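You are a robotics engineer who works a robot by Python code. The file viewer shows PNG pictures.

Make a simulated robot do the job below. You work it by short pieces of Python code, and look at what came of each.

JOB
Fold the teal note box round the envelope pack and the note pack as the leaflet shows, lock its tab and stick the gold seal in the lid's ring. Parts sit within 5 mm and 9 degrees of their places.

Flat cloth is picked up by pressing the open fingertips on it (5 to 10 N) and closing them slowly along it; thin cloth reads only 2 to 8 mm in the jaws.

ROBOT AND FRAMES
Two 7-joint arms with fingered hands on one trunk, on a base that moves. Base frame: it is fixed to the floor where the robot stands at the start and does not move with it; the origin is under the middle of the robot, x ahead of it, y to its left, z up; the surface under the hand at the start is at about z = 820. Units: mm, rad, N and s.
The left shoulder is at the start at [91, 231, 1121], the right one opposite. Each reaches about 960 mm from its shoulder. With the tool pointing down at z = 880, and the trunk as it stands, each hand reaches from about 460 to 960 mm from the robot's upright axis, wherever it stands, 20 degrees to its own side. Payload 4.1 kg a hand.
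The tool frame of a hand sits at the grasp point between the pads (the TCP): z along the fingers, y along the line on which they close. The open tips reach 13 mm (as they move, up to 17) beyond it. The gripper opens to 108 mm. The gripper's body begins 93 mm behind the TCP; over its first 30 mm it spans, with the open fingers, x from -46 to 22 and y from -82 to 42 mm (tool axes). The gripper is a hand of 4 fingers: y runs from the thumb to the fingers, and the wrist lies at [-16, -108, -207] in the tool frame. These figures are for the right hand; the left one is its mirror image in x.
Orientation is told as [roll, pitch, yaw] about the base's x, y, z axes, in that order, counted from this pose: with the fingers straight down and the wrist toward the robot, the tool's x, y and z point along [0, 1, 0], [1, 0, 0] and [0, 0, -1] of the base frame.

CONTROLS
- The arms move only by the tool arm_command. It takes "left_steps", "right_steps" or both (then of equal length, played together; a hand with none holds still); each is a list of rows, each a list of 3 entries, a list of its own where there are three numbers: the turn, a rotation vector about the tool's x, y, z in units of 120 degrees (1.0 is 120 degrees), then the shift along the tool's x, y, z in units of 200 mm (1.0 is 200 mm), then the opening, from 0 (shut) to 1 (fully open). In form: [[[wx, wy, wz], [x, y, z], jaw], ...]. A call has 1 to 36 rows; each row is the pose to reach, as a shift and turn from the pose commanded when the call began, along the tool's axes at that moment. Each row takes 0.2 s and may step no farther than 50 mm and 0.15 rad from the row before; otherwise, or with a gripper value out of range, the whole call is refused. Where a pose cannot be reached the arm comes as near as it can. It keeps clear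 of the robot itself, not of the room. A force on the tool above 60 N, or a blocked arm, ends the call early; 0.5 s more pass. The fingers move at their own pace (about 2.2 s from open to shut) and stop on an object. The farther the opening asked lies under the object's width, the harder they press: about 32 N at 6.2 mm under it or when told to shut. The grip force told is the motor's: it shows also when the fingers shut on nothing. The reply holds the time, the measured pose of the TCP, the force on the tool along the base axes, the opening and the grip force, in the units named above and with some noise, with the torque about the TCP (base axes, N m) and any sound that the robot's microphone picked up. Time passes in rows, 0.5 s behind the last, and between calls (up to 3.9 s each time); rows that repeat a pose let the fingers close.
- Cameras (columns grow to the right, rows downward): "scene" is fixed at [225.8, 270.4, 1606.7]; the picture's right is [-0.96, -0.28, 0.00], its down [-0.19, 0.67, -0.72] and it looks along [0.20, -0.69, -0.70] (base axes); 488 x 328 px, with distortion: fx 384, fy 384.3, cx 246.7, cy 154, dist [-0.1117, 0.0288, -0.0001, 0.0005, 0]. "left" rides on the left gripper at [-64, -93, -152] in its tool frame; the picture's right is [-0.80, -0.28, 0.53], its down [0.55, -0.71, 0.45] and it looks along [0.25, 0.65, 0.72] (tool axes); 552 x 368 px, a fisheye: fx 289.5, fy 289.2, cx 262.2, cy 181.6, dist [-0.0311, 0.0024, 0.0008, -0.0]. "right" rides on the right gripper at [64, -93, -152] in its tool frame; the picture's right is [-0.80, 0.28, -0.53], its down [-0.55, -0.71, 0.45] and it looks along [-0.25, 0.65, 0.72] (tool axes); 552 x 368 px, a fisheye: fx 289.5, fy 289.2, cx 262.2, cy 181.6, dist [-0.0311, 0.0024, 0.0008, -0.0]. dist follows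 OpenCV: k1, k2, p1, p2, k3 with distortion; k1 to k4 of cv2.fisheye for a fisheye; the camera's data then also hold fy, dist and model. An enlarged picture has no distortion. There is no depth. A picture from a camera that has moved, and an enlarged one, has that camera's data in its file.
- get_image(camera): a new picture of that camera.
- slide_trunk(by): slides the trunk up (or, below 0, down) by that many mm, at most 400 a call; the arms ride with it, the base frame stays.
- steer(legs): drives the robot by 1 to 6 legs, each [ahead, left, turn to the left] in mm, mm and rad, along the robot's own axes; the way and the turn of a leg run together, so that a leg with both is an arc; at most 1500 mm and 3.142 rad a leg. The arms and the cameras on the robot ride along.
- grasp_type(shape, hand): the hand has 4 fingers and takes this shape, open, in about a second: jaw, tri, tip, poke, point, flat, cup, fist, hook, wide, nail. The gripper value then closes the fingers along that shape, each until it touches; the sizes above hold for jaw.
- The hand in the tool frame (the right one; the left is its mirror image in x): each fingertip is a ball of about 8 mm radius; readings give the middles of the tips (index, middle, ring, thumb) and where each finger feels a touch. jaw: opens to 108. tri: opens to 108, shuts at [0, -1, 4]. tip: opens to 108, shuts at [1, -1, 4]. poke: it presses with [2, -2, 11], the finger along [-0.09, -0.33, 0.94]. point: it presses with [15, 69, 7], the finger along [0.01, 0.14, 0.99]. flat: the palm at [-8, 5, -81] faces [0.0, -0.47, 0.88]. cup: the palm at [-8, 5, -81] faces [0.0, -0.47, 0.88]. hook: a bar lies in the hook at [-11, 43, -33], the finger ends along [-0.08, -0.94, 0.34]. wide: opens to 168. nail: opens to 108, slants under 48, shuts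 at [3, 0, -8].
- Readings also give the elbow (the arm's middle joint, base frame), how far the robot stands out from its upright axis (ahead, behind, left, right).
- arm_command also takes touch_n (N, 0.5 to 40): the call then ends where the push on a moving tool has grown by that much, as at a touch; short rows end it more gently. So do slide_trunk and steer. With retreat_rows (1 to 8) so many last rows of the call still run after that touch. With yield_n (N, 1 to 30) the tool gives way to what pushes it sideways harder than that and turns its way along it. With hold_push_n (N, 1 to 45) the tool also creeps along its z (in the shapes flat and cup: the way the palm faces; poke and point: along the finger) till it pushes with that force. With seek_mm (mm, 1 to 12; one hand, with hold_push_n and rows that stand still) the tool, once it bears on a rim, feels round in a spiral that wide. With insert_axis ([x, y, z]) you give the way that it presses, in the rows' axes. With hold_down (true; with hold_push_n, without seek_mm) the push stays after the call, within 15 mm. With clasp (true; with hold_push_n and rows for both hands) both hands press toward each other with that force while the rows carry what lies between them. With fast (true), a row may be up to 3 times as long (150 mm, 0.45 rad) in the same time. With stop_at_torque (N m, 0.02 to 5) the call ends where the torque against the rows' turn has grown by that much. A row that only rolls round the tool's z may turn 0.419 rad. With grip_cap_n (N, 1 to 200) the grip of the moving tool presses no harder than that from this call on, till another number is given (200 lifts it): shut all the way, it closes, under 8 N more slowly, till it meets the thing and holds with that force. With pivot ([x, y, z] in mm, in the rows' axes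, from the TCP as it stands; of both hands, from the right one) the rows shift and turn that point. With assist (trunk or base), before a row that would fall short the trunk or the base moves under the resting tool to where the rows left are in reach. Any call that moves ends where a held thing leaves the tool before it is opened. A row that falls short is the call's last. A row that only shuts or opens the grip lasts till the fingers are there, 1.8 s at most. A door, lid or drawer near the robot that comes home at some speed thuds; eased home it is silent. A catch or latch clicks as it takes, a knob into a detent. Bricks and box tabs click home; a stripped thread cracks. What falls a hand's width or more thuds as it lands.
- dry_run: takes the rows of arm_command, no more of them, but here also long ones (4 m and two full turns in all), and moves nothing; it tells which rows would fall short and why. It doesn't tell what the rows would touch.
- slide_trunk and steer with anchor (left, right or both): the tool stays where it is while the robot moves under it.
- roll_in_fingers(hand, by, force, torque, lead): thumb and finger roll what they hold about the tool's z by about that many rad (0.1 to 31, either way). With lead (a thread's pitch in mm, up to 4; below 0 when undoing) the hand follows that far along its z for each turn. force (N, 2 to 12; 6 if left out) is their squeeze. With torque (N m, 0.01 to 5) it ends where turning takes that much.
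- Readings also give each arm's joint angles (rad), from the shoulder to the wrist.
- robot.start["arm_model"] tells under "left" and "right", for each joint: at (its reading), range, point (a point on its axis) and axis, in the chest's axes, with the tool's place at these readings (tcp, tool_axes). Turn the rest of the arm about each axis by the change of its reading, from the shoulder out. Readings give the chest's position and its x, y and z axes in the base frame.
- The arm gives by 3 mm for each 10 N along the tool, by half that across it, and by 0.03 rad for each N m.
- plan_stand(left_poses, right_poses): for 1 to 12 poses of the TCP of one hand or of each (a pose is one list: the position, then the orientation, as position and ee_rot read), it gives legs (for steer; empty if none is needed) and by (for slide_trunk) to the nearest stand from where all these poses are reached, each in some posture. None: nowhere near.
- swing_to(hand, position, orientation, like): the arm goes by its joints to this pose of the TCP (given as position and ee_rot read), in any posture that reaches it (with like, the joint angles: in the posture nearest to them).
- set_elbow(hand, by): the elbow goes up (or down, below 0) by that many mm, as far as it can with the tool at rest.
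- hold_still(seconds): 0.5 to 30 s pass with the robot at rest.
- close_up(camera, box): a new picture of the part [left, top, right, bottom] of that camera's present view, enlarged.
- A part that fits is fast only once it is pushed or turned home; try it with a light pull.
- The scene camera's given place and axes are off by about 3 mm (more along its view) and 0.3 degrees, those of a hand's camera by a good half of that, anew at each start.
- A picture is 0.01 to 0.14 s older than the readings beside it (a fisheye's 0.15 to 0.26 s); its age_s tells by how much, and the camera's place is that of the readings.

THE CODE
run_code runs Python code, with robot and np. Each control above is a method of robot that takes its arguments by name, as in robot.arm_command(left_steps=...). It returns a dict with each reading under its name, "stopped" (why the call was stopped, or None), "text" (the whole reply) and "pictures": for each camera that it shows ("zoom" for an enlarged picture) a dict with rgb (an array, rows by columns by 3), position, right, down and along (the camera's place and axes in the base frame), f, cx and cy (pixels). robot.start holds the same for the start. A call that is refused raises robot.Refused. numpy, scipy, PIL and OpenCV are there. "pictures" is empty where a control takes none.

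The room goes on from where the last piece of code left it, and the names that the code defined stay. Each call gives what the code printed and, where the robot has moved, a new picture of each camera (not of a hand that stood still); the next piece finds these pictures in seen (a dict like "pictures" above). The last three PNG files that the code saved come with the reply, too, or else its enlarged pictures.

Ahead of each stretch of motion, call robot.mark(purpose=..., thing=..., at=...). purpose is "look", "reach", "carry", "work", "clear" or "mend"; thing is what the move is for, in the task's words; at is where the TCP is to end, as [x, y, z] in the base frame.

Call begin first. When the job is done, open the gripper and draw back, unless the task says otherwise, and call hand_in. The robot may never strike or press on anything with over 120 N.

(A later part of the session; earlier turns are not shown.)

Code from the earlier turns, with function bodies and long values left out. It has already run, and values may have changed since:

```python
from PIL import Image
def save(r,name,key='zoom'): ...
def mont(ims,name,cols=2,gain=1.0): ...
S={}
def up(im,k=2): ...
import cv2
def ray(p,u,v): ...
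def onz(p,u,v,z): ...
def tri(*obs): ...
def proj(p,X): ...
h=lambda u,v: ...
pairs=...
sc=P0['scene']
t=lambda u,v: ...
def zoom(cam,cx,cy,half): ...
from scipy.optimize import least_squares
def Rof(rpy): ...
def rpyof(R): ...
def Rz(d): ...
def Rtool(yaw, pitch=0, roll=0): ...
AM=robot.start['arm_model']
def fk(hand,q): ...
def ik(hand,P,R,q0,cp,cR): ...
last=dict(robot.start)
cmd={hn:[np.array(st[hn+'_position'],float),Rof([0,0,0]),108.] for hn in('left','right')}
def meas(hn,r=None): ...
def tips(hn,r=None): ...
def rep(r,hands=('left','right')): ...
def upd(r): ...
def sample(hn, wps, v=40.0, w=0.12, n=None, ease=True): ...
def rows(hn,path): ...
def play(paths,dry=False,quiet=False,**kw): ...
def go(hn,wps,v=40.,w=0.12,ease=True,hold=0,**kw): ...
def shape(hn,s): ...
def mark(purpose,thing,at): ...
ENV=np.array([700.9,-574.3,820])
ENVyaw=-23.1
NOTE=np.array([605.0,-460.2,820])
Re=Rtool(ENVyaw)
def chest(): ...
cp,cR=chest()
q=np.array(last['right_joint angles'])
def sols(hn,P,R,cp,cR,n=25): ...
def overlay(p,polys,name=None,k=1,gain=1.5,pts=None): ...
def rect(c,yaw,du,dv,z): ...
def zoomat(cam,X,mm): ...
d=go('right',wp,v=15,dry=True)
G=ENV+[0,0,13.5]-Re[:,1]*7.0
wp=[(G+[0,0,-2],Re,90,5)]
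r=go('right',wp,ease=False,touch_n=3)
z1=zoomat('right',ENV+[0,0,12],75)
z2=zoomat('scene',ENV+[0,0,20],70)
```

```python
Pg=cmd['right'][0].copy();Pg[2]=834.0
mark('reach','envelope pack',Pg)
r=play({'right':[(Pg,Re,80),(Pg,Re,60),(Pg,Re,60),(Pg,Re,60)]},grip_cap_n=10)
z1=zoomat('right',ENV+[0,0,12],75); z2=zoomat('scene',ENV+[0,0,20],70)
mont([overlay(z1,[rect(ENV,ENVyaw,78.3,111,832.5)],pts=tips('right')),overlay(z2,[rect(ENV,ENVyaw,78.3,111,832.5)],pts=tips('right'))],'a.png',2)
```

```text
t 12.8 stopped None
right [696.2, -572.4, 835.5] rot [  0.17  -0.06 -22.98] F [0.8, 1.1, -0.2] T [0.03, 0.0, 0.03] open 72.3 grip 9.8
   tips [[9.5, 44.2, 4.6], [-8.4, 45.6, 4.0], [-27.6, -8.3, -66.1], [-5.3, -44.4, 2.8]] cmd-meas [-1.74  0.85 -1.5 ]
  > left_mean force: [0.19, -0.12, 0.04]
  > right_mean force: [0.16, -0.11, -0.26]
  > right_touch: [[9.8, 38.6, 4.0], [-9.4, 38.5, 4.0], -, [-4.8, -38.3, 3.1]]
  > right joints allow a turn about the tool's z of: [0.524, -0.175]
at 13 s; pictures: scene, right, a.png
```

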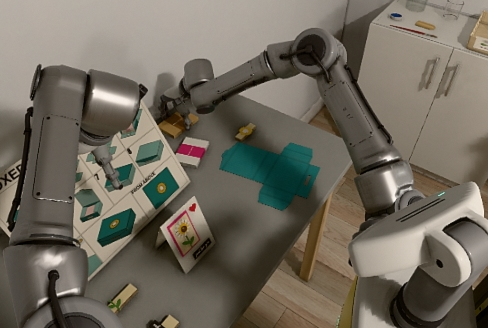

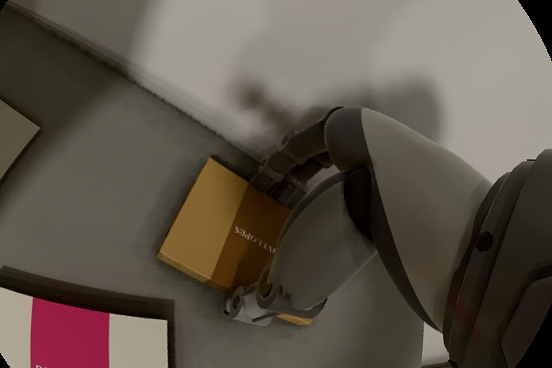

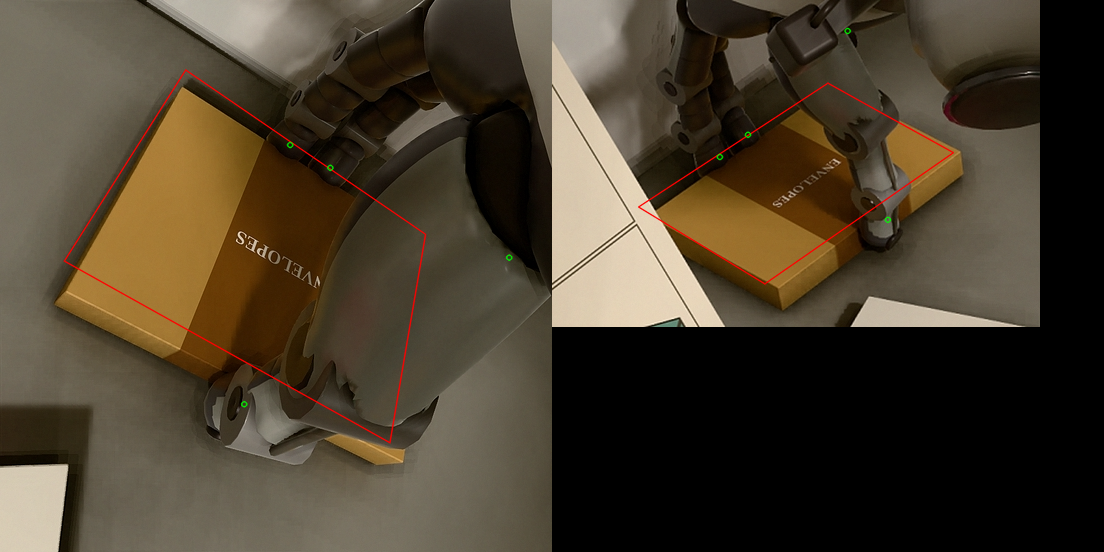

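```python
BOX=np.array([316.5,-459.0,820]);BOXyaw=-8.5
Rb=Rtool(BOXyaw)
P=cmd['right'][0]
tgt=BOX+[0,0,32]
wp=[(P+[-6,2,22],Re,60,15),(P+[-70,22,55],None,60,30),(tgt+[45,-12,30],Rb,60),(tgt,Rb,60,20)]
d=go('right',wp+[(tgt-[0,0,17],)],dry=True)
if 'short' not in d['text']:
    mark('carry','envelope pack',tgt)
    r=go('right',wp);print(r['right_joint angles'],r['right_elbow'])
z1=zoomat('right',BOX+[0,0,12],90); z2=zoomat('scene',BOX+[0,0,20],90)
mont([overlay(z1,[rect(BOX,BOXyaw,90,124.5,821)],pts=tips('right')),overlay(z2,[rect(BOX,BOXyaw,90,124.5,821)],pts=tips('right'))],'a.png',2)
```

```text
right hand would fall short: row 11, 12, 13, 14, 15, 16 (row 11: joint 4 at its end (1 is at the shoulder); short by 18.0 mm and 0.017 rad; another posture of the arm reaches the last pose; with assist the robot looks for a place from which the rows are in reach)
right fingertips at the last pose, as now bent (base frame): [[361.0, -456.0, 833.0], [359.0, -475.0, 833.0], [304.0, -485.0, 903.0], [272.0, -458.0, 834.0]]
Traceback (most recent call last):
  File "code17", line 11, in <module>
    z1=zoomat('right',BOX+[0,0,12],90); z2=zoomat('scene',BOX+[0,0,20],90)
  File "code13", line 17, in zoomat
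    return zoom(cam,uv[0],uv[1],max(8,p['f']*mm/d))
  File "code7", line 6, in zoom
    return robot.close_up(camera=cam,box=[int(round(x)) for x in b])['pictures']['zoom']
           ~~~~~~~~~~~~~~^^^^^^^^^^^^^^^^^^^^^^^^^^^^^^^^^^^^^^^^^^^
Refused: -125 is not a number from 0 to 368
at 13 s; pictures: scene
```

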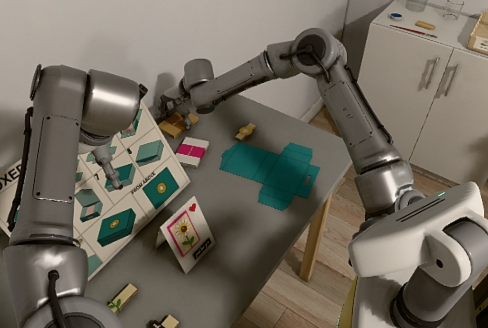

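```python
def B(u,v,z): return np.array([BOX[0],BOX[1],820.])+Rz(BOXyaw)@np.array([u,v,z])
poses={'right':{'note':(NOTE+[0,0,13],Rtool(0)),'place':(B(0,0,14),Rtool(BOXyaw)),'scoopR':(B(0,-110,10),Rtool(BOXyaw+90,20)),'holdR':(B(0,-10,30),Rtool(BOXyaw+90,20)),'front':(B(-70,0,10),Rtool(BOXyaw,20)),'front0':(B(-50,0,20),Rtool(BOXyaw,0)),'seal':(np.array([476,-591,835.]),Rtool(-19)),'lidR':(B(160,-45,10),Rtool(BOXyaw+90,20))},
'left':{'scoopL':(B(0,110,10),Rtool(BOXyaw-90,20)),'holdL':(B(0,10,30),Rtool(BOXyaw-90,20)),'lidL':(B(160,45,10),Rtool(BOXyaw-90,20)),'lidB':(B(190,0,10),Rtool(BOXyaw,-10)),'front':(B(-70,0,10),Rtool(BOXyaw,20))}}
qn={'right':np.array([0.6,0.9,-0.2,1.8,0.6,-1.2,0.5]),'left':np.array([0.6,0.9,0.2,1.8,-0.6,1.2,-0.5])}
for (x,y,th) in [(-178,-282,-19.7),(-220,-290,-17)]:
  for cz in (990,1093,1180):
    print('stand',x,y,th,cz)
    cp_=np.array([x,y,cz])+Rz(th)@[3.5,-1,0];cR_=Rz(th)
    for hn in poses:
        lo,hi=np.array(AM[hn]['range']).T
        for k,(P_,R_) in poses[hn].items():
            s=ik(hn,P_,R_,qn[hn],cp_,cR_)
            m=np.minimum(s[0]-lo,hi-s[0])
            print('  ',hn,k,'err',round(s[1],1),'margin',round(m.min(),2),'j',m.argmin()+1,s[0],'elb z',round(s[3][3][2]))
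```

```text
stand -178 -282 -19.7 990
   right note err 0.0 margin 0.49 j 2 [ 1.32  0.08 -0.65  1.05  0.58 -1.41  0.58] elb z 913
   right place err 0.0 margin 0.02 j 6 [ 1.09  0.5  -0.9   2.33  0.73 -1.99  1.39] elb z 868
   right scoopR err 0.0 margin 0.31 j 6 [ 0.72  0.56 -0.12  1.94  1.78 -1.7  -0.59] elb z 779
   right holdR err 0.0 margin 0.44 j 6 [ 0.82  0.47 -0.28  2.02  1.67 -1.56 -0.43] elb z 789
   right front err 0.0 margin 0.02 j 6 [ 0.39 -0.3  -0.73  2.45 -0.59 -1.99  0.2 ] elb z 663
   right front0 err 0.4 margin 0.02 j 6 [ 1.18  0.59 -1.    2.49  0.86 -1.99  1.61] elb z 910
   right seal err 0.0 margin 0.19 j 6 [ 1.03  0.36 -0.58  1.71  0.47 -1.82  0.88] elb z 838
   right lidR err 0.0 margin 0.28 j 6 [ 1.06  0.29 -0.17  1.28  1.52 -1.72 -0.88] elb z 849
   left scoopL err 0.0 margin 0.53 j 7 [ 0.83  1.15 -0.76  1.95 -1.19  0.84  2.47] elb z 919
   left holdL err 0.0 margin 0.31 j 4 [ 1.82  1.11 -2.01  2.21  0.58  0.05  1.02] elb z 1146
   left lidL err 0.0 margin 0.81 j 7 [ 1.06  0.82 -0.83  1.32 -1.12  1.02  2.19] elb z 909
   left lidB err 0.0 margin 0.47 j 6 [ 1.49  0.6  -1.08  1.24 -2.04  1.54 -2.04] elb z 1022
   left front err 0.0 margin 0.02 j 6 [ 1.82  0.42 -1.44  2.22 -2.16  1.99 -0.87] elb z 1115
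stand -178 -282 -19.7 1093
   right note err 0.0 margin 0.44 j 2 [ 1.18  0.04 -0.7   1.01  0.49 -1.26  0.58] elb z 961
   right place err 0.0 margin 0.03 j 6 [ 0.68  0.25 -0.83  2.21  0.22 -1.98  0.98] elb z 817
   right scoopR err 0.0 margin 0.38 j 6 [ 0.58  0.53 -0.2   1.89  1.67 -1.63 -0.79] elb z 839
   right holdR err 0.0 margin 0.52 j 6 [ 0.66  0.45 -0.38  1.98  1.57 -1.49 -0.61] elb z 843
   right front err 0.0 margin 0.09 j 4 [ 0.35  0.21 -1.03  2.42 -0.41 -1.79  0.82] elb z 744
   right front0 err 0.0 margin 0.02 j 6 [ 0.82  0.45 -1.05  2.41  0.4  -1.99  1.34] elb z 874
   right seal err 0.0 margin 0.36 j 6 [ 0.86  0.32 -0.64  1.66  0.34 -1.65  0.87] elb z 880
   right lidR err 0.0 margin 0.36 j 6 [ 0.95  0.25 -0.22  1.21  1.46 -1.65 -1.05] elb z 909
   left scoopL err 0.0 margin 0.64 j 4 [ 0.55  0.94 -0.6   1.88 -1.4   0.93  2.35] elb z 915
   left holdL err 0.0 margin 0.28 j 4 [ 0.94  0.95 -1.07  2.23  1.24 -0.64  0.04] elb z 994
   left lidL err 0.0 margin 0.97 j 7 [ 0.92  0.75 -0.85  1.26 -1.14  0.95  2.03] elb z 955
   left lidB err 0.0 margin 0.6 j 6 [ 1.37  0.56 -1.15  1.25 -2.13  1.41 -1.99] elb z 1070
   left front err 0.0 margin 0.02 j 6 [ 1.65  0.31 -1.61  2.17 -2.38  1.99 -0.79] elb z 1136
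stand -178 -282 -19.7 1180
   right note err 0.0 margin 0.39 j 2 [ 1.1  -0.01 -0.74  0.87  0.42 -1.09  0.57] elb z 1016
   right place err 0.0 margin 0.24 j 6 [ 0.51  0.24 -0.89  2.1   0.06 -1.76  0.91] elb z 862
   right scoopR err 0.0 margin 0.43 j 6 [ 0.49  0.49 -0.27  1.79  1.59 -1.57 -0.98] elb z 898
   right holdR err 0.0 margin 0.58 j 6 [ 0.55  0.42 -0.45  1.88  1.49 -1.43 -0.79] elb z 899
   right front err 0.0 margin 0.26 j 4 [ 0.14  0.25 -1.03  2.26 -0.52 -1.46  0.84] elb z 810
   right front0 err 0.0 margin 0.15 j 6 [ 0.44  0.25 -0.95  2.24 -0.   -1.85  0.93] elb z 849
   right seal err 0.0 margin 0.52 j 6 [ 0.75  0.28 -0.68  1.56  0.23 -1.48  0.85] elb z 928
   right lidR err 0.0 margin 0.42 j 6 [ 0.9   0.2  -0.23  1.05  1.41 -1.58 -1.24] elb z 974
   left scoopL err 0.0 margin 0.75 j 4 [ 0.41  0.83 -0.59  1.76 -1.46  0.92  2.17] elb z 946
   left holdL err 0.0 margin 0.38 j 4 [ 0.87  0.91 -1.22  2.13  1.12 -0.49 -0.02] elb z 1049
   left lidL err 0.0 margin 1.07 j 2 [ 0.83  0.66 -0.87  1.14 -1.13  0.91  1.86] elb z 998
   left lidB err 0.0 margin 0.65 j 5 [ 1.27  0.5  -1.21  1.18 -2.21  1.29 -1.97] elb z 1112
   left front err 0.0 margin 0.04 j 6 [ 1.48  0.24 -1.74  2.08 -2.57  1.97 -0.78] elb z 1148
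stand -220 -290 -17 990
   right note err 0.0 margin 0.46 j 2 [ 1.41  0.06 -0.64  0.79  0.61 -1.29  0.51] elb z 946
   right place err 0.0 margin 0.02 j 6 [ 1.06  0.46 -0.84  2.21  0.67 -1.99  1.29] elb z 851
   right scoopR err 0.0 margin 0.31 j 6 [ 0.76  0.54 -0.11  1.85  1.73 -1.7  -0.63] elb z 786
   right holdR err 0.0 margin 0.43 j 6 [ 0.85  0.45 -0.27  1.91  1.63 -1.58 -0.47] elb z 796
   right front err 12.7 margin 0.02 j 6 [ 0.9   0.47 -1.08  2.49  0.09 -1.99  1.31] elb z 795
   right front0 err 0.0 margin 0.02 j 6 [ 1.14  0.57 -0.95  2.39  0.8  -1.99  1.52] elb z 894
   right seal err 0.0 margin 0.25 j 6 [ 1.07  0.36 -0.57  1.58  0.46 -1.75  0.86] elb z 851
   right lidR err 0.0 margin 0.29 j 6 [ 1.14  0.28 -0.13  1.1   1.47 -1.72 -0.97] elb z 875
   left scoopL err 0.0 margin 0.69 j 7 [ 0.93  1.09 -0.85  1.79 -1.08  0.87  2.31] elb z 926
   left holdL err 0.0 margin 0.59 j 4 [ 1.73  1.05 -1.93  1.93 -0.04  0.28  1.6 ] elb z 1119
   left lidL err 0.0 margin 0.88 j 6 [ 1.12  0.7  -0.81  1.08 -1.1   1.13  2.06] elb z 910
   left lidB err 0.0 margin 0.55 j 6 [ 1.53  0.52 -1.1   1.04 -2.02  1.46 -2.19] elb z 1025
   left front err 0.0 margin 0.02 j 6 [ 1.68  0.49 -1.33  2.18 -2.32  1.99 -1.11] elb z 1072
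stand -220 -290 -17 1093
   right note err 0.0 margin 0.41 j 2 [ 1.28  0.01 -0.69  0.74  0.54 -1.13  0.52] elb z 997
   right place err 0.0 margin 0.08 j 6 [ 0.72  0.25 -0.79  2.11  0.24 -1.93  0.97] elb z 827
   right scoopR err 0.0 margin 0.38 j 6 [ 0.62  0.51 -0.19  1.8   1.64 -1.63 -0.82] elb z 846
   right holdR err 0.0 margin 0.51 j 6 [ 0.7   0.43 -0.35  1.87  1.54 -1.5  -0.65] elb z 850
   right front err 0.0 margin 0.17 j 4 [ 0.41  0.22 -0.97  2.34 -0.36 -1.76  0.86] elb z 754
   right front0 err 0.0 margin 0.02 j 6 [ 0.77  0.38 -0.93  2.3   0.34 -1.99  1.2 ] elb z 852
   right seal err 0.0 margin 0.41 j 6 [ 0.91  0.32 -0.62  1.53  0.34 -1.59  0.86] elb z 895
   right lidR err 0.0 margin 0.37 j 6 [ 1.04  0.24 -0.17  1.01  1.42 -1.64 -1.15] elb z 938
   left scoopL err 0.0 margin 0.79 j 4 [ 0.75  0.99 -0.85  1.72 -1.17  0.83  2.16] elb z 962
   left holdL err 0.0 margin 0.57 j 4 [ 1.53  0.97 -1.94  1.95  0.28  0.14  1.12] elb z 1155
   left lidL err 0.0 margin 0.94 j 6 [ 0.99  0.63 -0.82  1.01 -1.13  1.07  1.9 ] elb z 957
   left lidB err 0.0 margin 0.68 j 6 [ 1.4   0.48 -1.15  1.03 -2.1   1.33 -2.14] elb z 1073
   left front err 0.0 margin 0.07 j 6 [ 1.55  0.4  -1.53  2.14 -2.52  1.94 -1.01] elb z 1110
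stand -220 -290 -17 1180
   right note err 0.0 margin 0.34 j 2 [ 1.25 -0.06 -0.78  0.52  0.57 -0.91  0.51] elb z 1065
   right place err 0.0 margin 0.28 j 6 [ 0.55  0.24 -0.85  2.    0.09 -1.72  0.92] elb z 872
   right scoopR err 0.0 margin 0.43 j 6 [ 0.54  0.47 -0.25  1.69  1.56 -1.57 -1.  ] elb z 905
   right holdR err 0.0 margin 0.57 j 6 [ 0.6   0.4  -0.41  1.78  1.48 -1.44 -0.82] elb z 906
   right front err 0.0 margin 0.33 j 4 [ 0.21  0.24 -0.98  2.18 -0.47 -1.46  0.88] elb z 815
   right front0 err 0.0 margin 0.19 j 6 [ 0.49  0.25 -0.89  2.15  0.03 -1.82  0.94] elb z 858
   right seal err 0.0 margin 0.58 j 6 [ 0.8   0.27 -0.66  1.43  0.24 -1.43  0.85] elb z 943
   right lidR err 0.0 margin 0.44 j 6 [ 1.02  0.18 -0.17  0.79  1.37 -1.57 -1.36] elb z 1012
   left scoopL err 0.0 margin 0.9 j 4 [ 0.65  0.92 -0.91  1.62 -1.16  0.77  1.97] elb z 1006
   left holdL err 0.0 margin 0.75 j 7 [ 0.57  0.49 -0.5   1.56 -1.69  1.12  2.25] elb z 910
   left lidL err 0.0 margin 0.84 j 4 [ 0.91  0.53 -0.8   0.87 -1.14  1.05  1.73] elb z 1001
   left lidB err 0.0 margin 0.7 j 5 [ 1.31  0.41 -1.2   0.96 -2.16  1.2  -2.13] elb z 1115
   left front err 0.0 margin 0.13 j 6 [ 1.44  0.33 -1.68  2.05 -2.67  1.88 -0.94] elb z 1142
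at 13 s; pictures: none, as the robot has not moved
```

```python
np.set_printoptions(precision=1)
def go2(wl,wr,v=40.,w=0.12,**kw):
    n=max(len(sample('left',wl,v,w)),len(sample('right',wr,v,w)))
    return play({'left':sample('left',wl,v,w,n=n),'right':sample('right',wr,v,w,n=n)},**kw)
print('card top',[onz(sc,*t(480,688),z) for z in (920,950,980)])
P=cmd['right'][0]
wr=[(P+[-6,2,22],Re,60,12),(P+[-70,25,60],None,60,25),([520,-450,940],Rtool(-5),60,30)]
wl=[([560,0,1075],Rtool(-10)),([470,200,1040],Rtool(-35)),([420,330,965],Rtool(-55))]
d=go2(wl,wr,dry=True)
if 'short' not in d['text']:
    mark('carry','envelope pack',[520,-450,940])
    r=go2(wl,wr);print(r['right_joint angles'],r['right_elbow'],r['left_joint angles'],r['left_elbow'],r['stands out'])
```

```text
card top [array([ 536.2, -131.9,  920. ]), array([ 522.6, -114.3,  950. ]), array([509. , -96.8, 980. ])]
left hand would fall short: row 13, 14, 15 (row 13: joint 6, 7 at its end (1 is at the shoulder); short by 6.0 mm and 0.017 rad; another posture of the arm reaches the last pose; with assist the robot looks for a place from which the rows are in reach)
left fingertips at the last pose, as now bent (base frame): [[446.0, 276.0, 962.0], [463.0, 286.0, 962.0], [477.0, 297.0, 966.0], [390.0, 385.0, 964.0]]
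right fingertips at the last pose, as now bent (base frame): [[564.0, -444.0, 938.0], [564.0, -463.0, 938.0], [509.0, -476.0, 1008.0], [476.0, -451.0, 939.0]]
at 13 s; pictures: scene
```

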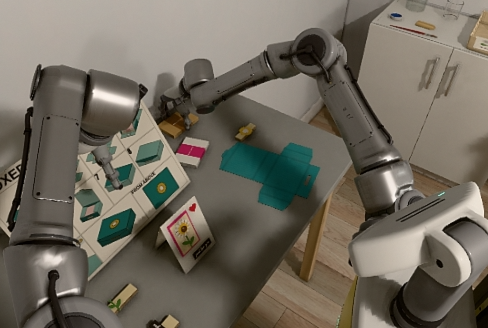

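```python
wr=[(P+[-6,2,22],Re,60,12),(P+[-70,25,50],None,60,25),([540,-440,900],Rtool(-5),60,30)]
wl=[([590,20,1075],Rtool(0)),([560,260,1020],Rtool(0))]
d=go2(wl,wr,dry=True)
def drive(x,y,th,**kw):
    x0,y0,t0=last['robot x, y, heading'];w=np.radians(th)-t0
    dxy=(Rz(-np.degrees(t0))@[x-x0,y-y0,0])[:2]
    V=np.array([[np.sin(w)/w,-(1-np.cos(w))/w],[(1-np.cos(w))/w,np.sin(w)/w]]) if abs(w)>1e-4 else np.eye(2)
    a=np.linalg.solve(V,dxy);print('leg',a,w)
    r=upd(robot.steer(legs=[[float(a[0]),float(a[1]),float(w)]],**kw));sync();rep(r);print(r['robot x, y, heading'],r['chest position']);return r
def sync(*hs):
    for hn in hs or cmd: cmd[hn][0],cmd[hn][1]=meas(hn)
if 'short' not in d['text']:
    mark('carry','envelope pack',[540,-440,900])
    r=go2(wl,wr);print(r['right_joint angles'],r['right_elbow'],r['left_joint angles'],r['left_elbow'],r['stands out'])
```

```text
every row is in reach
left fingertips at the last pose, as now bent (base frame): [[620.0, 252.0, 1017.0], [621.0, 271.0, 1017.0], [621.0, 289.0, 1021.0], [498.0, 268.0, 1019.0]]
right fingertips at the last pose, as now bent (base frame): [[584.0, -434.0, 898.0], [584.0, -453.0, 898.0], [529.0, -466.0, 968.0], [496.0, -441.0, 899.0]]
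t 16.4 stopped None
left [559.2, 261.8, 1021.5] rot [ 0.2  0.2 -0.1] F [-0.9, 0.4, 0.0] T [-0.02, 0.0, -0.03] open 107.4 grip 0.0
   tips [[-9.5, 60.7, 3.9], [9.3, 61.5, 3.9], [27.6, 61.2, 0.2], [6.5, -60.7, 2.0]] cmd-meas [ 0.8 -1.8 -1.5]
right [539.4, -439.4, 901.6] rot [ 0.1  0.  -5. ] F [0.4, -0.4, -0.5] T [-0.04, 0.0, 0.02] open 72.7 grip 10.1
   tips [[9.5, 44.2, 4.6], [-8.4, 45.6, 4.0], [-27.2, -3.7, -71.5], [-5.3, -44.4, 2.8]] cmd-meas [ 0.6 -0.6 -1.6]
  > right_touch: [[9.1, 38.3, 3.9], [-8.9, 39.2, 4.1], -, [-5.4, -37.7, 3.5]]
  > left joints allow a turn about the tool's z of: [0.524, -5.76]
  > right joints allow a turn about the tool's z of: [2.269, -2.443]
[-0.368, 2.025, 0.38, 2.22, 1.367, -0.876, 1.021] [115.5, -582.0, 1154.5] [1.665, 1.447, -1.068, 1.874, -1.609, 1.463, -2.299] [270.9, 544.6, 1142.7] [642.0, 289.0, 618.0, 668.0]
at 16 s; pictures: scene, right, left
```

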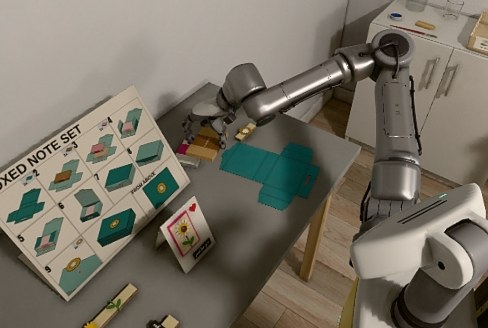

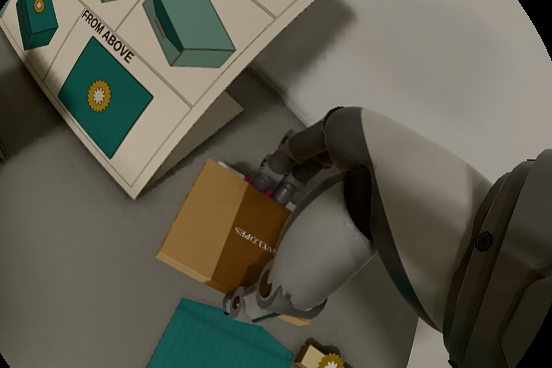

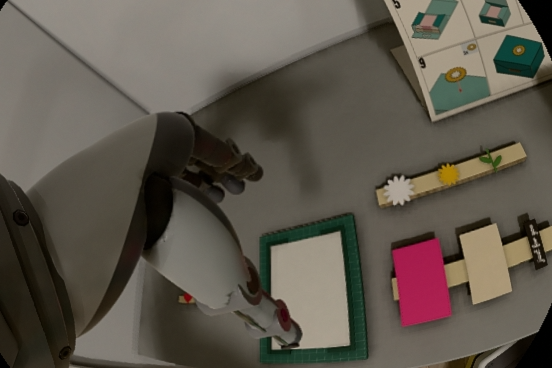

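```python
mark('carry','envelope pack',[173,-864,1080])
r=upd(robot.slide_trunk(by=175));sync();rep(r)
r=drive(-215,-285,-17)
print(r['text'])
```

```text
t 19.1 stopped None
left [559.9, 262.1, 1194.7] rot [ 0.2  0.2 -0.1] F [0.6, 0.3, 0.0] T [0.01, -0.07, 0.03] open 107.4 grip 0.1
   tips [[-9.5, 60.7, 3.9], [9.3, 61.5, 3.9], [27.6, 61.2, 0.2], [6.5, -60.7, 2.0]] cmd-meas [0. 0. 0.]
right [541.2, -439.8, 1076.7] rot [ 0.1  0.1 -5. ] F [-0.3, -0.2, -0.8] T [0.02, -0.01, 0.03] open 71.7 grip 10.0
   tips [[9.5, 44.2, 4.6], [-8.4, 45.6, 4.0], [-27.2, -3.7, -71.5], [-5.3, -44.4, 2.8]] cmd-meas [0. 0. 0.]
  > right_touch: [[8.7, 38.2, 3.8], [-8.9, 39.5, 4.7], -, [-5.0, -37.6, 2.5]]
leg [-171.1 -314.9] -0.28970597283903604
t 22.1 stopped None
left [393.7, -202.7, 1195.6] rot [  0.1   0.1 -17.3] F [0.6, -0.2, 0.1] T [0.03, 0.04, 0.0] open 107.4 grip 0.1
   tips [[-9.5, 60.7, 3.9], [9.3, 61.5, 3.9], [27.6, 61.2, 0.2], [6.5, -60.7, 2.0]] cmd-meas [0. 0. 0.]
right [166.5, -867.6, 1077.5] rot [ -0.2   0.1 -22.3] F [0.2, -0.2, 0.6] T [-0.01, 0.0, 0.0] open 72.2 grip 9.8
   tips [[9.5, 44.2, 4.6], [-8.4, 45.6, 4.0], [-27.2, -3.7, -71.5], [-4.6, -44.4, 3.1]] cmd-meas [0. 0. 0.]
  > right_touch: [[10.2, 38.0, 4.4], [-8.4, 38.7, 4.0], -, [-5.1, -37.6, 2.3]]
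[-218.3, -285.8, -0.297] [-214.9, -287.3, 1163.7]
time_s: 22.1
left_position: [393.7, -202.7, 1195.6]
left_ee_rot: [0.002, 0.002, -0.302]
left_ft_force: [0.6, -0.2, 0.1]
left_torque: [0.03, 0.04, 0.0]
left_opening: 107.4
left_grip_force: 0.1
left_shape: jaw
left_fingertips: [[-9.5, 60.7, 3.9], [9.3, 61.5, 3.9], [27.6, 61.2, 0.2], [6.5, -60.7, 2.0]]
left_joint angles: [1.682, 1.45, -1.091, 1.876, -1.602, 1.456, -2.297]
left_elbow: [199.2, 154.7, 1321.6]
right_position: [166.5, -867.6, 1077.5]
right_ee_rot: [-0.004, 0.002, -0.39]
right_ft_force: [0.2, -0.2, 0.6]
right_torque: [-0.01, 0.0, 0.0]
right_opening: 72.2
right_grip_force: 9.8
right_shape: tri
right_fingertips: [[9.5, 44.2, 4.6], [-8.4, 45.6, 4.0], [-27.2, -3.7, -71.5], [-4.6, -44.4, 3.1]]
right_touch: [[10.2, 38.0, 4.4], [-8.4, 38.7, 4.0], -, [-5.1, -37.6, 2.3]]
right_joint angles: [-0.396, 2.025, 0.41, 2.22, 1.361, -0.883, 1.021]
right_elbow: [-279.1, -874.8, 1330.2]
trunk travel left (down, up): [-671.0, 269.0]
robot x, y, heading: [-218.3, -285.8, -0.297]
stands out: [642.0, 289.0, 619.0, 667.0]
chest position: [-214.9, -287.3, 1163.7]
chest axes: [[0.9546, -0.2977, -0.0031], [0.2977, 0.9546, 0.0002], [0.0029, -0.0011, 1.0]]
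at 22 s; pictures: scene, right, left
```

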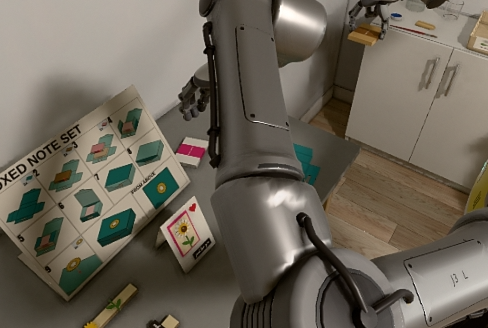

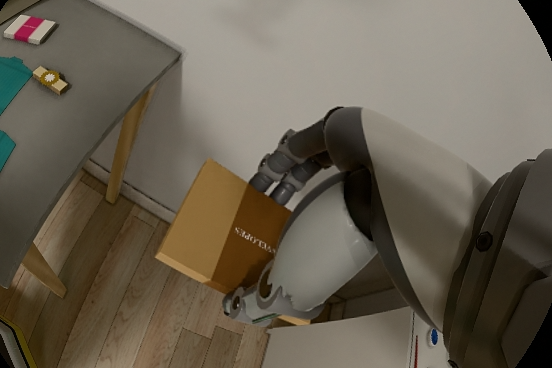

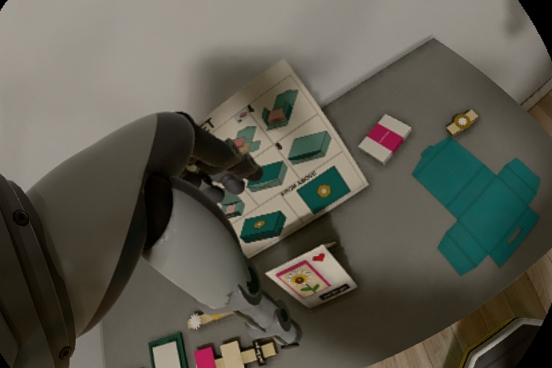

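```python
np.set_printoptions(precision=2)
cp,cR=chest()
def simswing(hn,P,R,like):
    q0=np.array(last[hn+'_joint angles']);q1,e,_,_=ik(hn,P,R,np.array(like),cp,cR);print(hn,q1,round(e,1))
    for a in np.linspace(0,1,9):
        p,r_,pts=fk(hn,q0+(q1-q0)*a);print('  ',np.round(cR@p+cp),'z',(cR@r_)[:,2],'elbow',np.round(cR@pts[3]+cp))
    return q1
qR=simswing('right',B(0,0,85),Rb,[0.7,0.55,-0.95,2.1,0.4,-1.7,1.15])
qL=simswing('left',B(-20,240,110),Rtool(BOXyaw-80),[0.6,0.8,-0.6,1.9,1.6,-1.1,-0.5])
qL2=simswing('left',B(-20,240,110),Rtool(BOXyaw-80),[0.6,0.8,-0.6,1.9,-1.5,1.1,2.6])
```

```text
right [ 0.85  0.43 -0.94  2.16  0.41 -1.84  1.2 ] 0.0
   [ 165. -863. 1080.] z [-0.   -0.01 -1.  ] elbow [-280. -874. 1330.]
   [ 138. -909. 1047.] z [ 0.02  0.02 -1.  ] elbow [-311. -893. 1263.]
   [ 130. -921.  996.] z [ 0.02  0.08 -1.  ] elbow [-315. -905. 1187.]
   [ 145. -901.  940.] z [ 0.    0.14 -0.99] elbow [-292. -907. 1110.]
   [ 180. -850.  893.] z [-0.02  0.18 -0.98] elbow [-244. -897. 1041.]
   [ 226. -774.  864.] z [-0.06  0.2  -0.98] elbow [-177. -873.  987.]
   [ 271. -678.  858.] z [-0.08  0.17 -0.98] elbow [ -99. -834.  954.]
   [ 304. -570.  874.] z [-0.06  0.1  -0.99] elbow [ -20. -781.  941.]
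   [ 316. -459.  905.] z [ 0. -0. -1.] elbow [  52. -714.  949.]
left [ 0.57  1.16 -0.45  2.3   1.52 -1.23 -0.18] 0.0
   [ 391. -200. 1197.] z [-0. -0. -1.] elbow [ 204.  156. 1319.]
   [ 302. -310. 1213.] z [-0.38 -0.48 -0.79] elbow [ 218.  153. 1292.]
   [ 247. -370. 1295.] z [-0.62 -0.76 -0.22] elbow [ 228.  152. 1261.]
   [ 272. -378. 1386.] z [-0.43 -0.79  0.44] elbow [ 235.  153. 1228.]
   [ 367. -354. 1414.] z [ 0.14 -0.65  0.74] elbow [ 236.  156. 1194.]
   [ 471. -319. 1344.] z [ 0.73 -0.47  0.49] elbow [ 232.  161. 1158.]
   [ 513. -287. 1197.] z [ 0.94 -0.31 -0.15] elbow [ 223.  167. 1122.]
   [ 460. -257. 1038.] z [ 0.62 -0.17 -0.76] elbow [ 208.  175. 1086.]
   [ 332. -219.  930.] z [-0. -0. -1.] elbow [ 187.  183. 1053.]
left [ 0.61  1.14 -0.48  1.89 -1.49  1.24  2.57] 0.0
   [ 391. -200. 1197.] z [-0. -0. -1.] elbow [ 204.  156. 1319.]
   [ 394. -237. 1170.] z [-0.11 -0.38 -0.92] elbow [ 218.  152. 1293.]
   [ 405. -261. 1148.] z [-0.03 -0.69 -0.72] elbow [ 230.  150. 1263.]
   [ 420. -270. 1122.] z [ 0.2  -0.83 -0.52] elbow [ 237.  150. 1230.]
   [ 431. -263. 1088.] z [ 0.49 -0.76 -0.43] elbow [ 240.  152. 1196.]
   [ 428. -246. 1045.] z [ 0.69 -0.53 -0.5 ] elbow [ 237.  155. 1160.]
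   [ 408. -228.  998.] z [ 0.68 -0.24 -0.7 ] elbow [ 229.  160. 1123.]
   [ 373. -218.  957.] z [ 0.42 -0.03 -0.91] elbow [ 215.  167. 1087.]
   [ 332. -219.  930.] z [-0. -0. -1.] elbow [ 196.  174. 1053.]
at 22 s; pictures: none, as the robot has not moved
```

```python
np.set_printoptions(precision=1)
def swing(hn,P,R,like):
    r=upd(robot.swing_to(hand=hn,position=[float(x) for x in P],orientation=[float(x) for x in rpyof(R)],like=[float(x) for x in like]))
    cmd[hn][0]=np.array(P,float);cmd[hn][1]=R;rep(r,(hn,));print(r[hn+'_joint angles'],r[hn+'_elbow']);return r
PL=B(-20,240,120)
mark('reach','teal note box',PL)
try: swing('left',PL,Rtool(BOXyaw-80),qL)
except robot.Refused as e: print('refused',e)
mark('carry','envelope pack',B(0,0,130))
try: swing('right',B(0,0,130),Rb,[0.85,0.43,-0.94,2.16,0.41,-1.84,1.2])
except robot.Refused as e: print('refused',e)
```

```text
t 26.3 stopped None
left [331.7, -217.8, 940.0] rot [ -0.1  -0.1 -88.5] F [-0.4, -0.7, 0.7] T [0.0, 0.03, 0.01] open 107.5 grip 0.0
   tips [[-9.5, 60.7, 3.9], [9.3, 61.5, 3.9], [27.6, 61.2, 0.2], [6.5, -60.7, 2.0]] cmd-meas [ 0.5 -0.9  0. ]
  > right_touch: [[10.2, 37.8, 4.3], [-9.2, 39.4, 4.2], -, [-4.6, -39.0, 3.1]]
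[0.576, 1.182, -0.436, 2.307, 1.557, -1.222, -0.178] [185.1, 184.7, 1068.3]
t 30.6 stopped None
right [317.4, -459.2, 950.3] rot [-0.2  0.2 -8.5] F [0.8, 0.1, -0.4] T [0.03, 0.0, 0.02] open 71.7 grip 9.8
   tips [[9.5, 44.2, 4.6], [-9.3, 43.9, 3.7], [-27.2, -3.7, -71.5], [-4.6, -44.4, 3.1]] cmd-meas [-0.9  0.2 -0.3]
  > right_touch: [[10.1, 38.0, 4.3], [-9.2, 39.4, 4.0], -, [-4.3, -38.0, 3.1]]
[1.087, 0.583, -1.068, 2.229, 0.654, -1.789, 1.433] [83.9, -759.2, 1044.9]
at 31 s; pictures: scene, right, left
```

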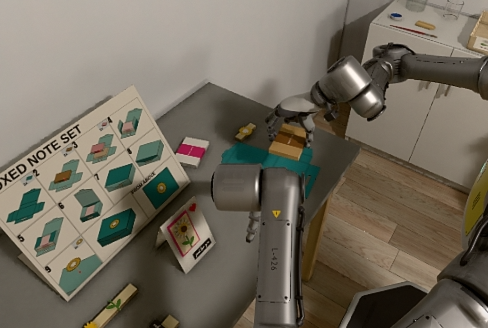

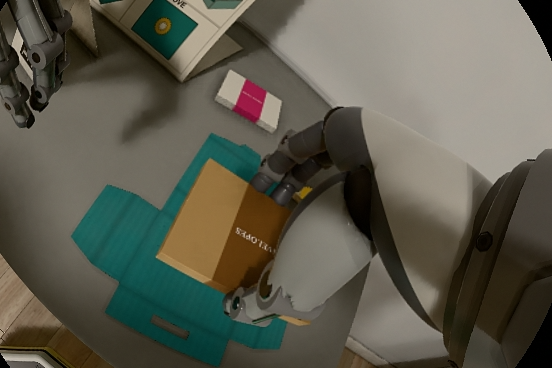

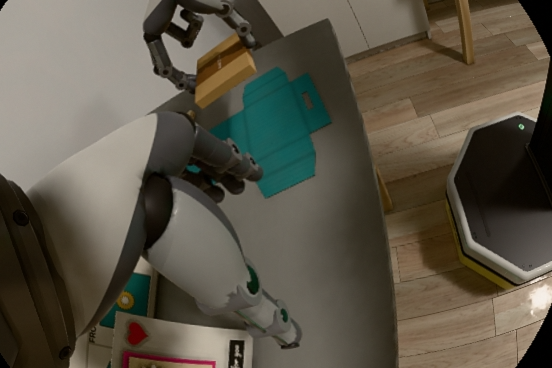

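```python
def toB(X): return Rz(-BOXyaw)@(np.array(X)-[BOX[0],BOX[1],820])
for k,(a,b) in pairs.items(): print(k,toB(onz(S['rb'],*h(*a),821))[:2],toB(onz(S['sb'],*h(*b),821))[:2])
for k,a in {'wallLF':(405,413),'wallLB':(637,236),'wallRF':(833,688),'wallRB':(979,482),'backL':(768,228),'backR':(972,374),'lipcreaseL':(908,105),'lipcreaseR':(1079,243),'tabL0':(992,134),'tabL1':(1007,132),'tabR1':(1043,160),'tabR0':(1041,172)}.items():
    print(k,toB(onz(S['rb'],*h(*a),821))[:2])
zr=zoomat('right',B(-20,30,0),110); zl=zoomat('left',B(-10,10,0),110)
mont([up(zr['rgb'])],'a.png',1,1.8);mont([up(zl['rgb'])],'b.png',1,1.8)
```

```text
frontL [-80.   61.8] [-76.2  60.9]
frontR [-80.4 -62.1] [-76.6 -60.2]
baseFL [-46.7  62.9] [-43.   62.1]
baseFR [-46.  -62.6] [-44.1 -61.5]
baseBL [43.8 61.8] [46.5 62. ]
baseBR [ 43.6 -62.5] [ 46.2 -61.8]
dustLF [-36.8 125.1] [-32.4 124.9]
dustLB [ 33.2 125.7] [ 36.  125.2]
dustRF [ -36.3 -125.8] [ -32.5 -125.4]
dustRB [  33. -126.] [  36.  -124.8]
lipL [180.   62.3] [181.6  61.7]
lipR [179.9 -61.4] [181.4 -61.2]
slot1 [-66.1  19.5] [-61.9  19.6]
slot2 [-65.8 -20.2] [-62.6 -20.1]
slot3 [-57.3 -19.9] [-53.9 -19.6]
slot4 [-57.3  19.4] [-53.9  20. ]
wallLF [-46.   93.8]
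wallLB [43.8 94.6]
wallRF [-45.8 -96.6]
wallRB [ 43.2 -95.9]
backL [78.5 60.3]
backR [ 80.2 -60.6]
lipcreaseL [173.3  62.6]
lipcreaseR [171.8 -61.4]
tabL0 [191.7  18.7]
tabL1 [198.8  13.4]
tabR1 [199.3 -13.3]
tabR0 [192.3 -17.3]
at 31 s; pictures: a.png, b.png
```

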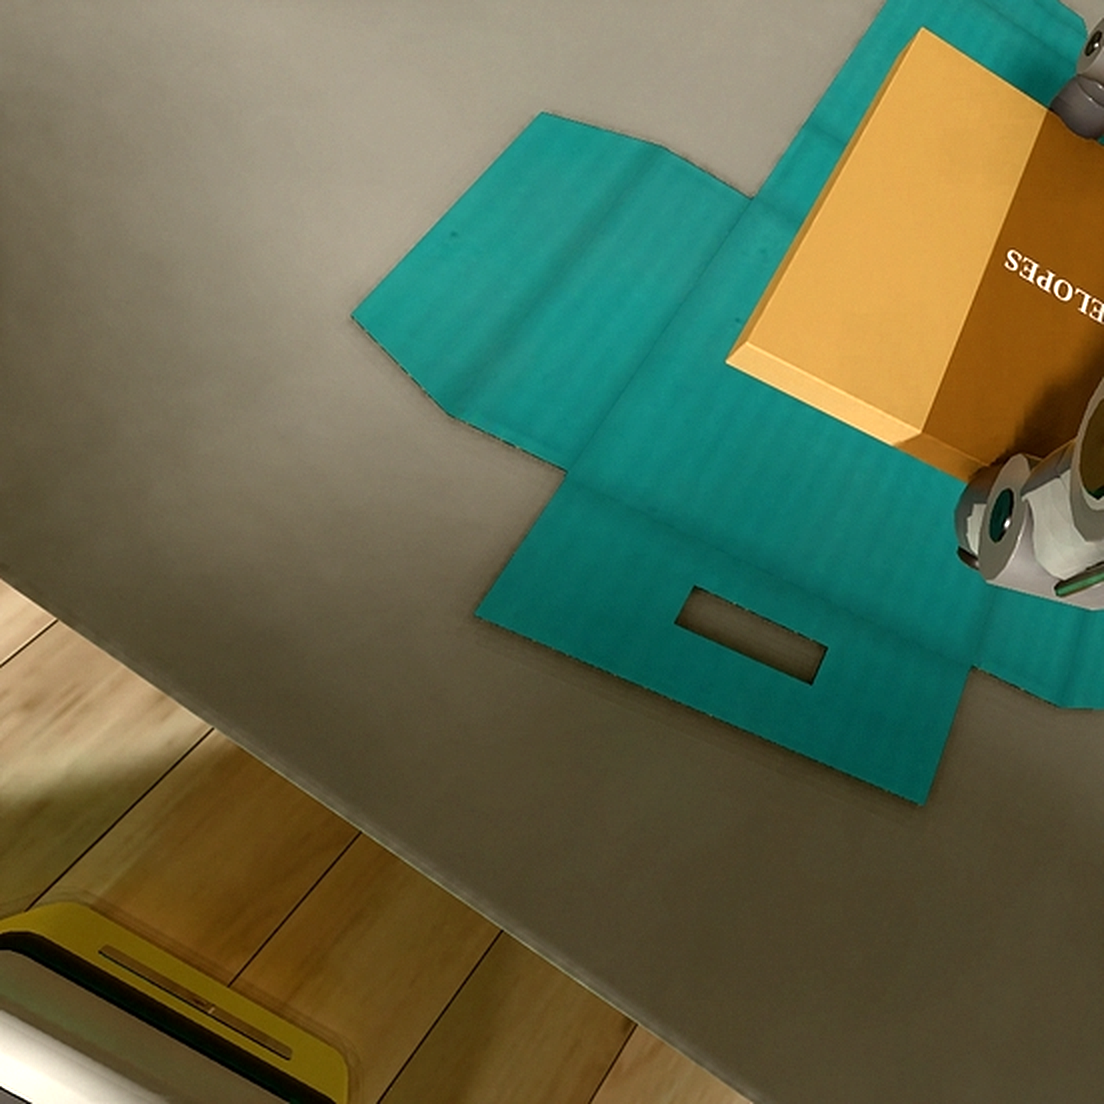

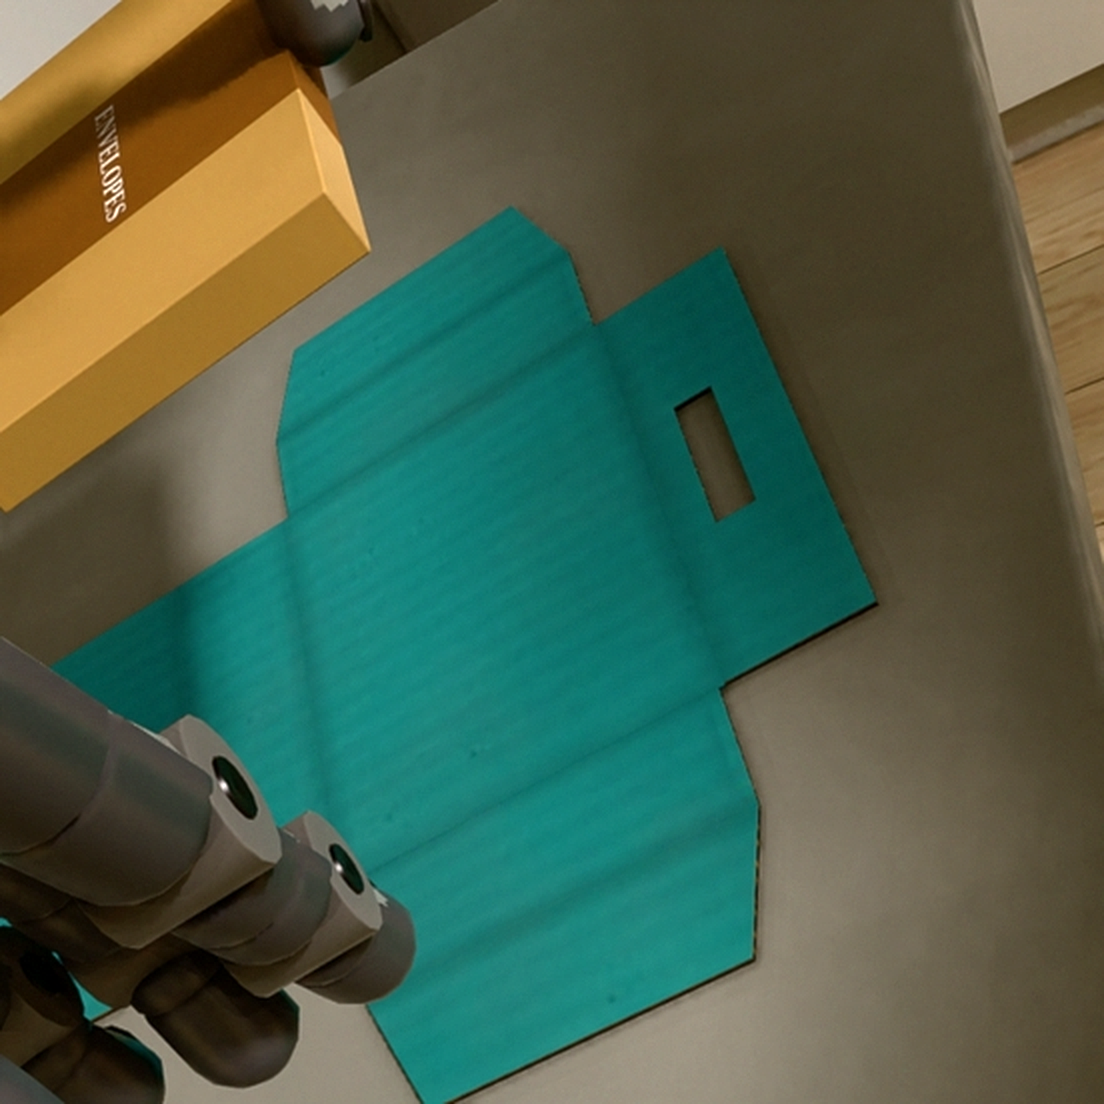

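```python
M={'frontL':(-78.7,62.2),'frontR':(-78.7,-62.2),'baseFL':(-45,62.2),'baseFR':(-45,-62.2),'baseBL':(45,62.2),'baseBR':(45,-62.2),'dustLF':(-35,125.5),'dustLB':(35,125.5),'dustRF':(-35,-125.5),'dustRB':(35,-125.5),'wallLF':(-45,95.5),'wallLB':(45,95.5),'wallRF':(-45,-95.5),'wallRB':(45,-95.5),'slot1':(-64.7,19.8),'slot2':(-64.7,-19.8),'slot3':(-56,-19.8),'slot4':(-56,19.8),'lipL':(181.3,62.2),'lipR':(181.3,-62.2)}
def fit4(p,pts,uvs,x0,fixz=False):
    pts=np.array(pts,float);uvs=np.array(uvs,float)
    def f(x):
        X=pts@Rz(x[3]).T+[x[0],x[1],x0[2] if fixz else x[2]]
        return np.r_[(proj(p,X)-uvs).ravel(),(x[2]-x0[2])*1e-3]
    s=least_squares(f,x0);return s.x,np.abs(s.fun).max()
oR={'frontL':(475,614),'frontR':(923,806),'baseFL':(566,471),'baseFR':(972,666),'baseBL':(752,197),'dustLF':(352,317),'dustLB':(542,112),'wallLF':(447,413),'wallLB':(664,147),'slot1':(675,623),'slot2':(813,685),'slot3':(827,648),'slot4':(695,586)}
oL={'frontL':(876,601),'frontR':(723,248),'baseFL':(721,687),'baseFR':(594,323),'baseBR':(287,518),'dustLF':(754,959),'dustRF':(512,207),'dustRB':(294,351),'wallRF':(570,252),'wallRB':(277,441),'wallLF':(759,804),'slot1':(755,502),'slot2':(710,385),'slot3':(674,407),'slot4':(717,522)}
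for nm,p,o in(('R',zr,oR),('L',zl,oL)):
    for fz in(False,True): print(nm,fit4(p,[M[k]+(1,) for k in o],[h(*v) for v in o.values()],[316,-459,820,-8.5],fz))
# pack: top far-left, top near-left, bottom near-left, band corners
for z in (944,946,948,950):
    print(z,[toB(onz(zr,*h(*a),z))[:2] for a in((922,28),(749,341),(922,431),(1051,104))])
print('tri',toB(tri((zr,*h(749,341)),(zl,*h(326,193)))[0]),tri((zr,*h(749,341)),(zl,*h(326,193)))[1],toB(tri((zr,*h(726,361)),(zl,*h(370,249)))[0]),toB(tri((zr,*h(922,431)),(zl,*h(301,88)))[0]))
print(toB(meas('right')[0]))
```

```text
R (array([ 314.5, -461.8,  820.3,   -8.6]), np.float64(2.8281241183226484))
R (array([ 314.6, -461.8,  820. ,   -8.6]), np.float64(2.846879141183308))
L (array([ 317.9, -461.2,  820.1,   -8.6]), np.float64(2.135342948532866))
L (array([ 317.9, -461.4,  820. ,   -8.6]), np.float64(2.174554828526766))
944 [array([39.7, 51.9]), array([-38. ,  49.2]), array([-37.4,  15. ]), array([42.6, 17.5])]
946 [array([38.1, 52.1]), array([-38.7,  49.4]), array([-38.1,  15.6]), array([40.9, 18.1])]
948 [array([36.4, 52.2]), array([-39.4,  49.6]), array([-38.8,  16.3]), array([39.2, 18.7])]
950 [array([34.7, 52.4]), array([-40.1,  49.8]), array([-39.5,  16.9]), array([37.5, 19.3])]
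tri [-37.6  49.5 126.9] 1.3598188288417996 [-38.2  50.  115.2] [-37.   15.8 126.7]
[  0.9  -0.1 130.3]
at 31 s; pictures: none, as the robot has not moved
```

```python
Rp=Rtool(-10.4);T=B(-1.9,1.5,24)
mark('carry','envelope pack',B(-1.9,1.5,17))
r=go('right',[(T+[0,0,30],Rp,60,30),(T,Rp,60,14)])
zr=zoomat('right',B(-10,25,0),95); zl=zoomat('left',B(-10,10,0),100)
mont([up(zr['rgb'])],'a.png',1,1.8);mont([up(zl['rgb'])],'b.png',1,1.8)
```

```text
t 32.3 stopped None
right [312.5, -457.5, 843.6] rot [ -0.3   0.2 -10.4] F [0.4, -1.6, -0.8] T [0.0, 0.0, 0.0] open 71.3 grip 10.5
   tips [[9.5, 44.2, 4.6], [-9.3, 43.9, 3.7], [-27.2, -3.7, -71.5], [-5.0, -43.8, 3.1]] cmd-meas [2.3 0.3 0.4]
  > right_touch: [[10.4, 39.0, 4.7], [-8.6, 38.8, 4.7], -, [-5.7, -37.9, 3.3]]
  > right joints allow a turn about the tool's z of: [1.396, -4.363]
at 32 s; pictures: scene, right, a.png, b.png
```

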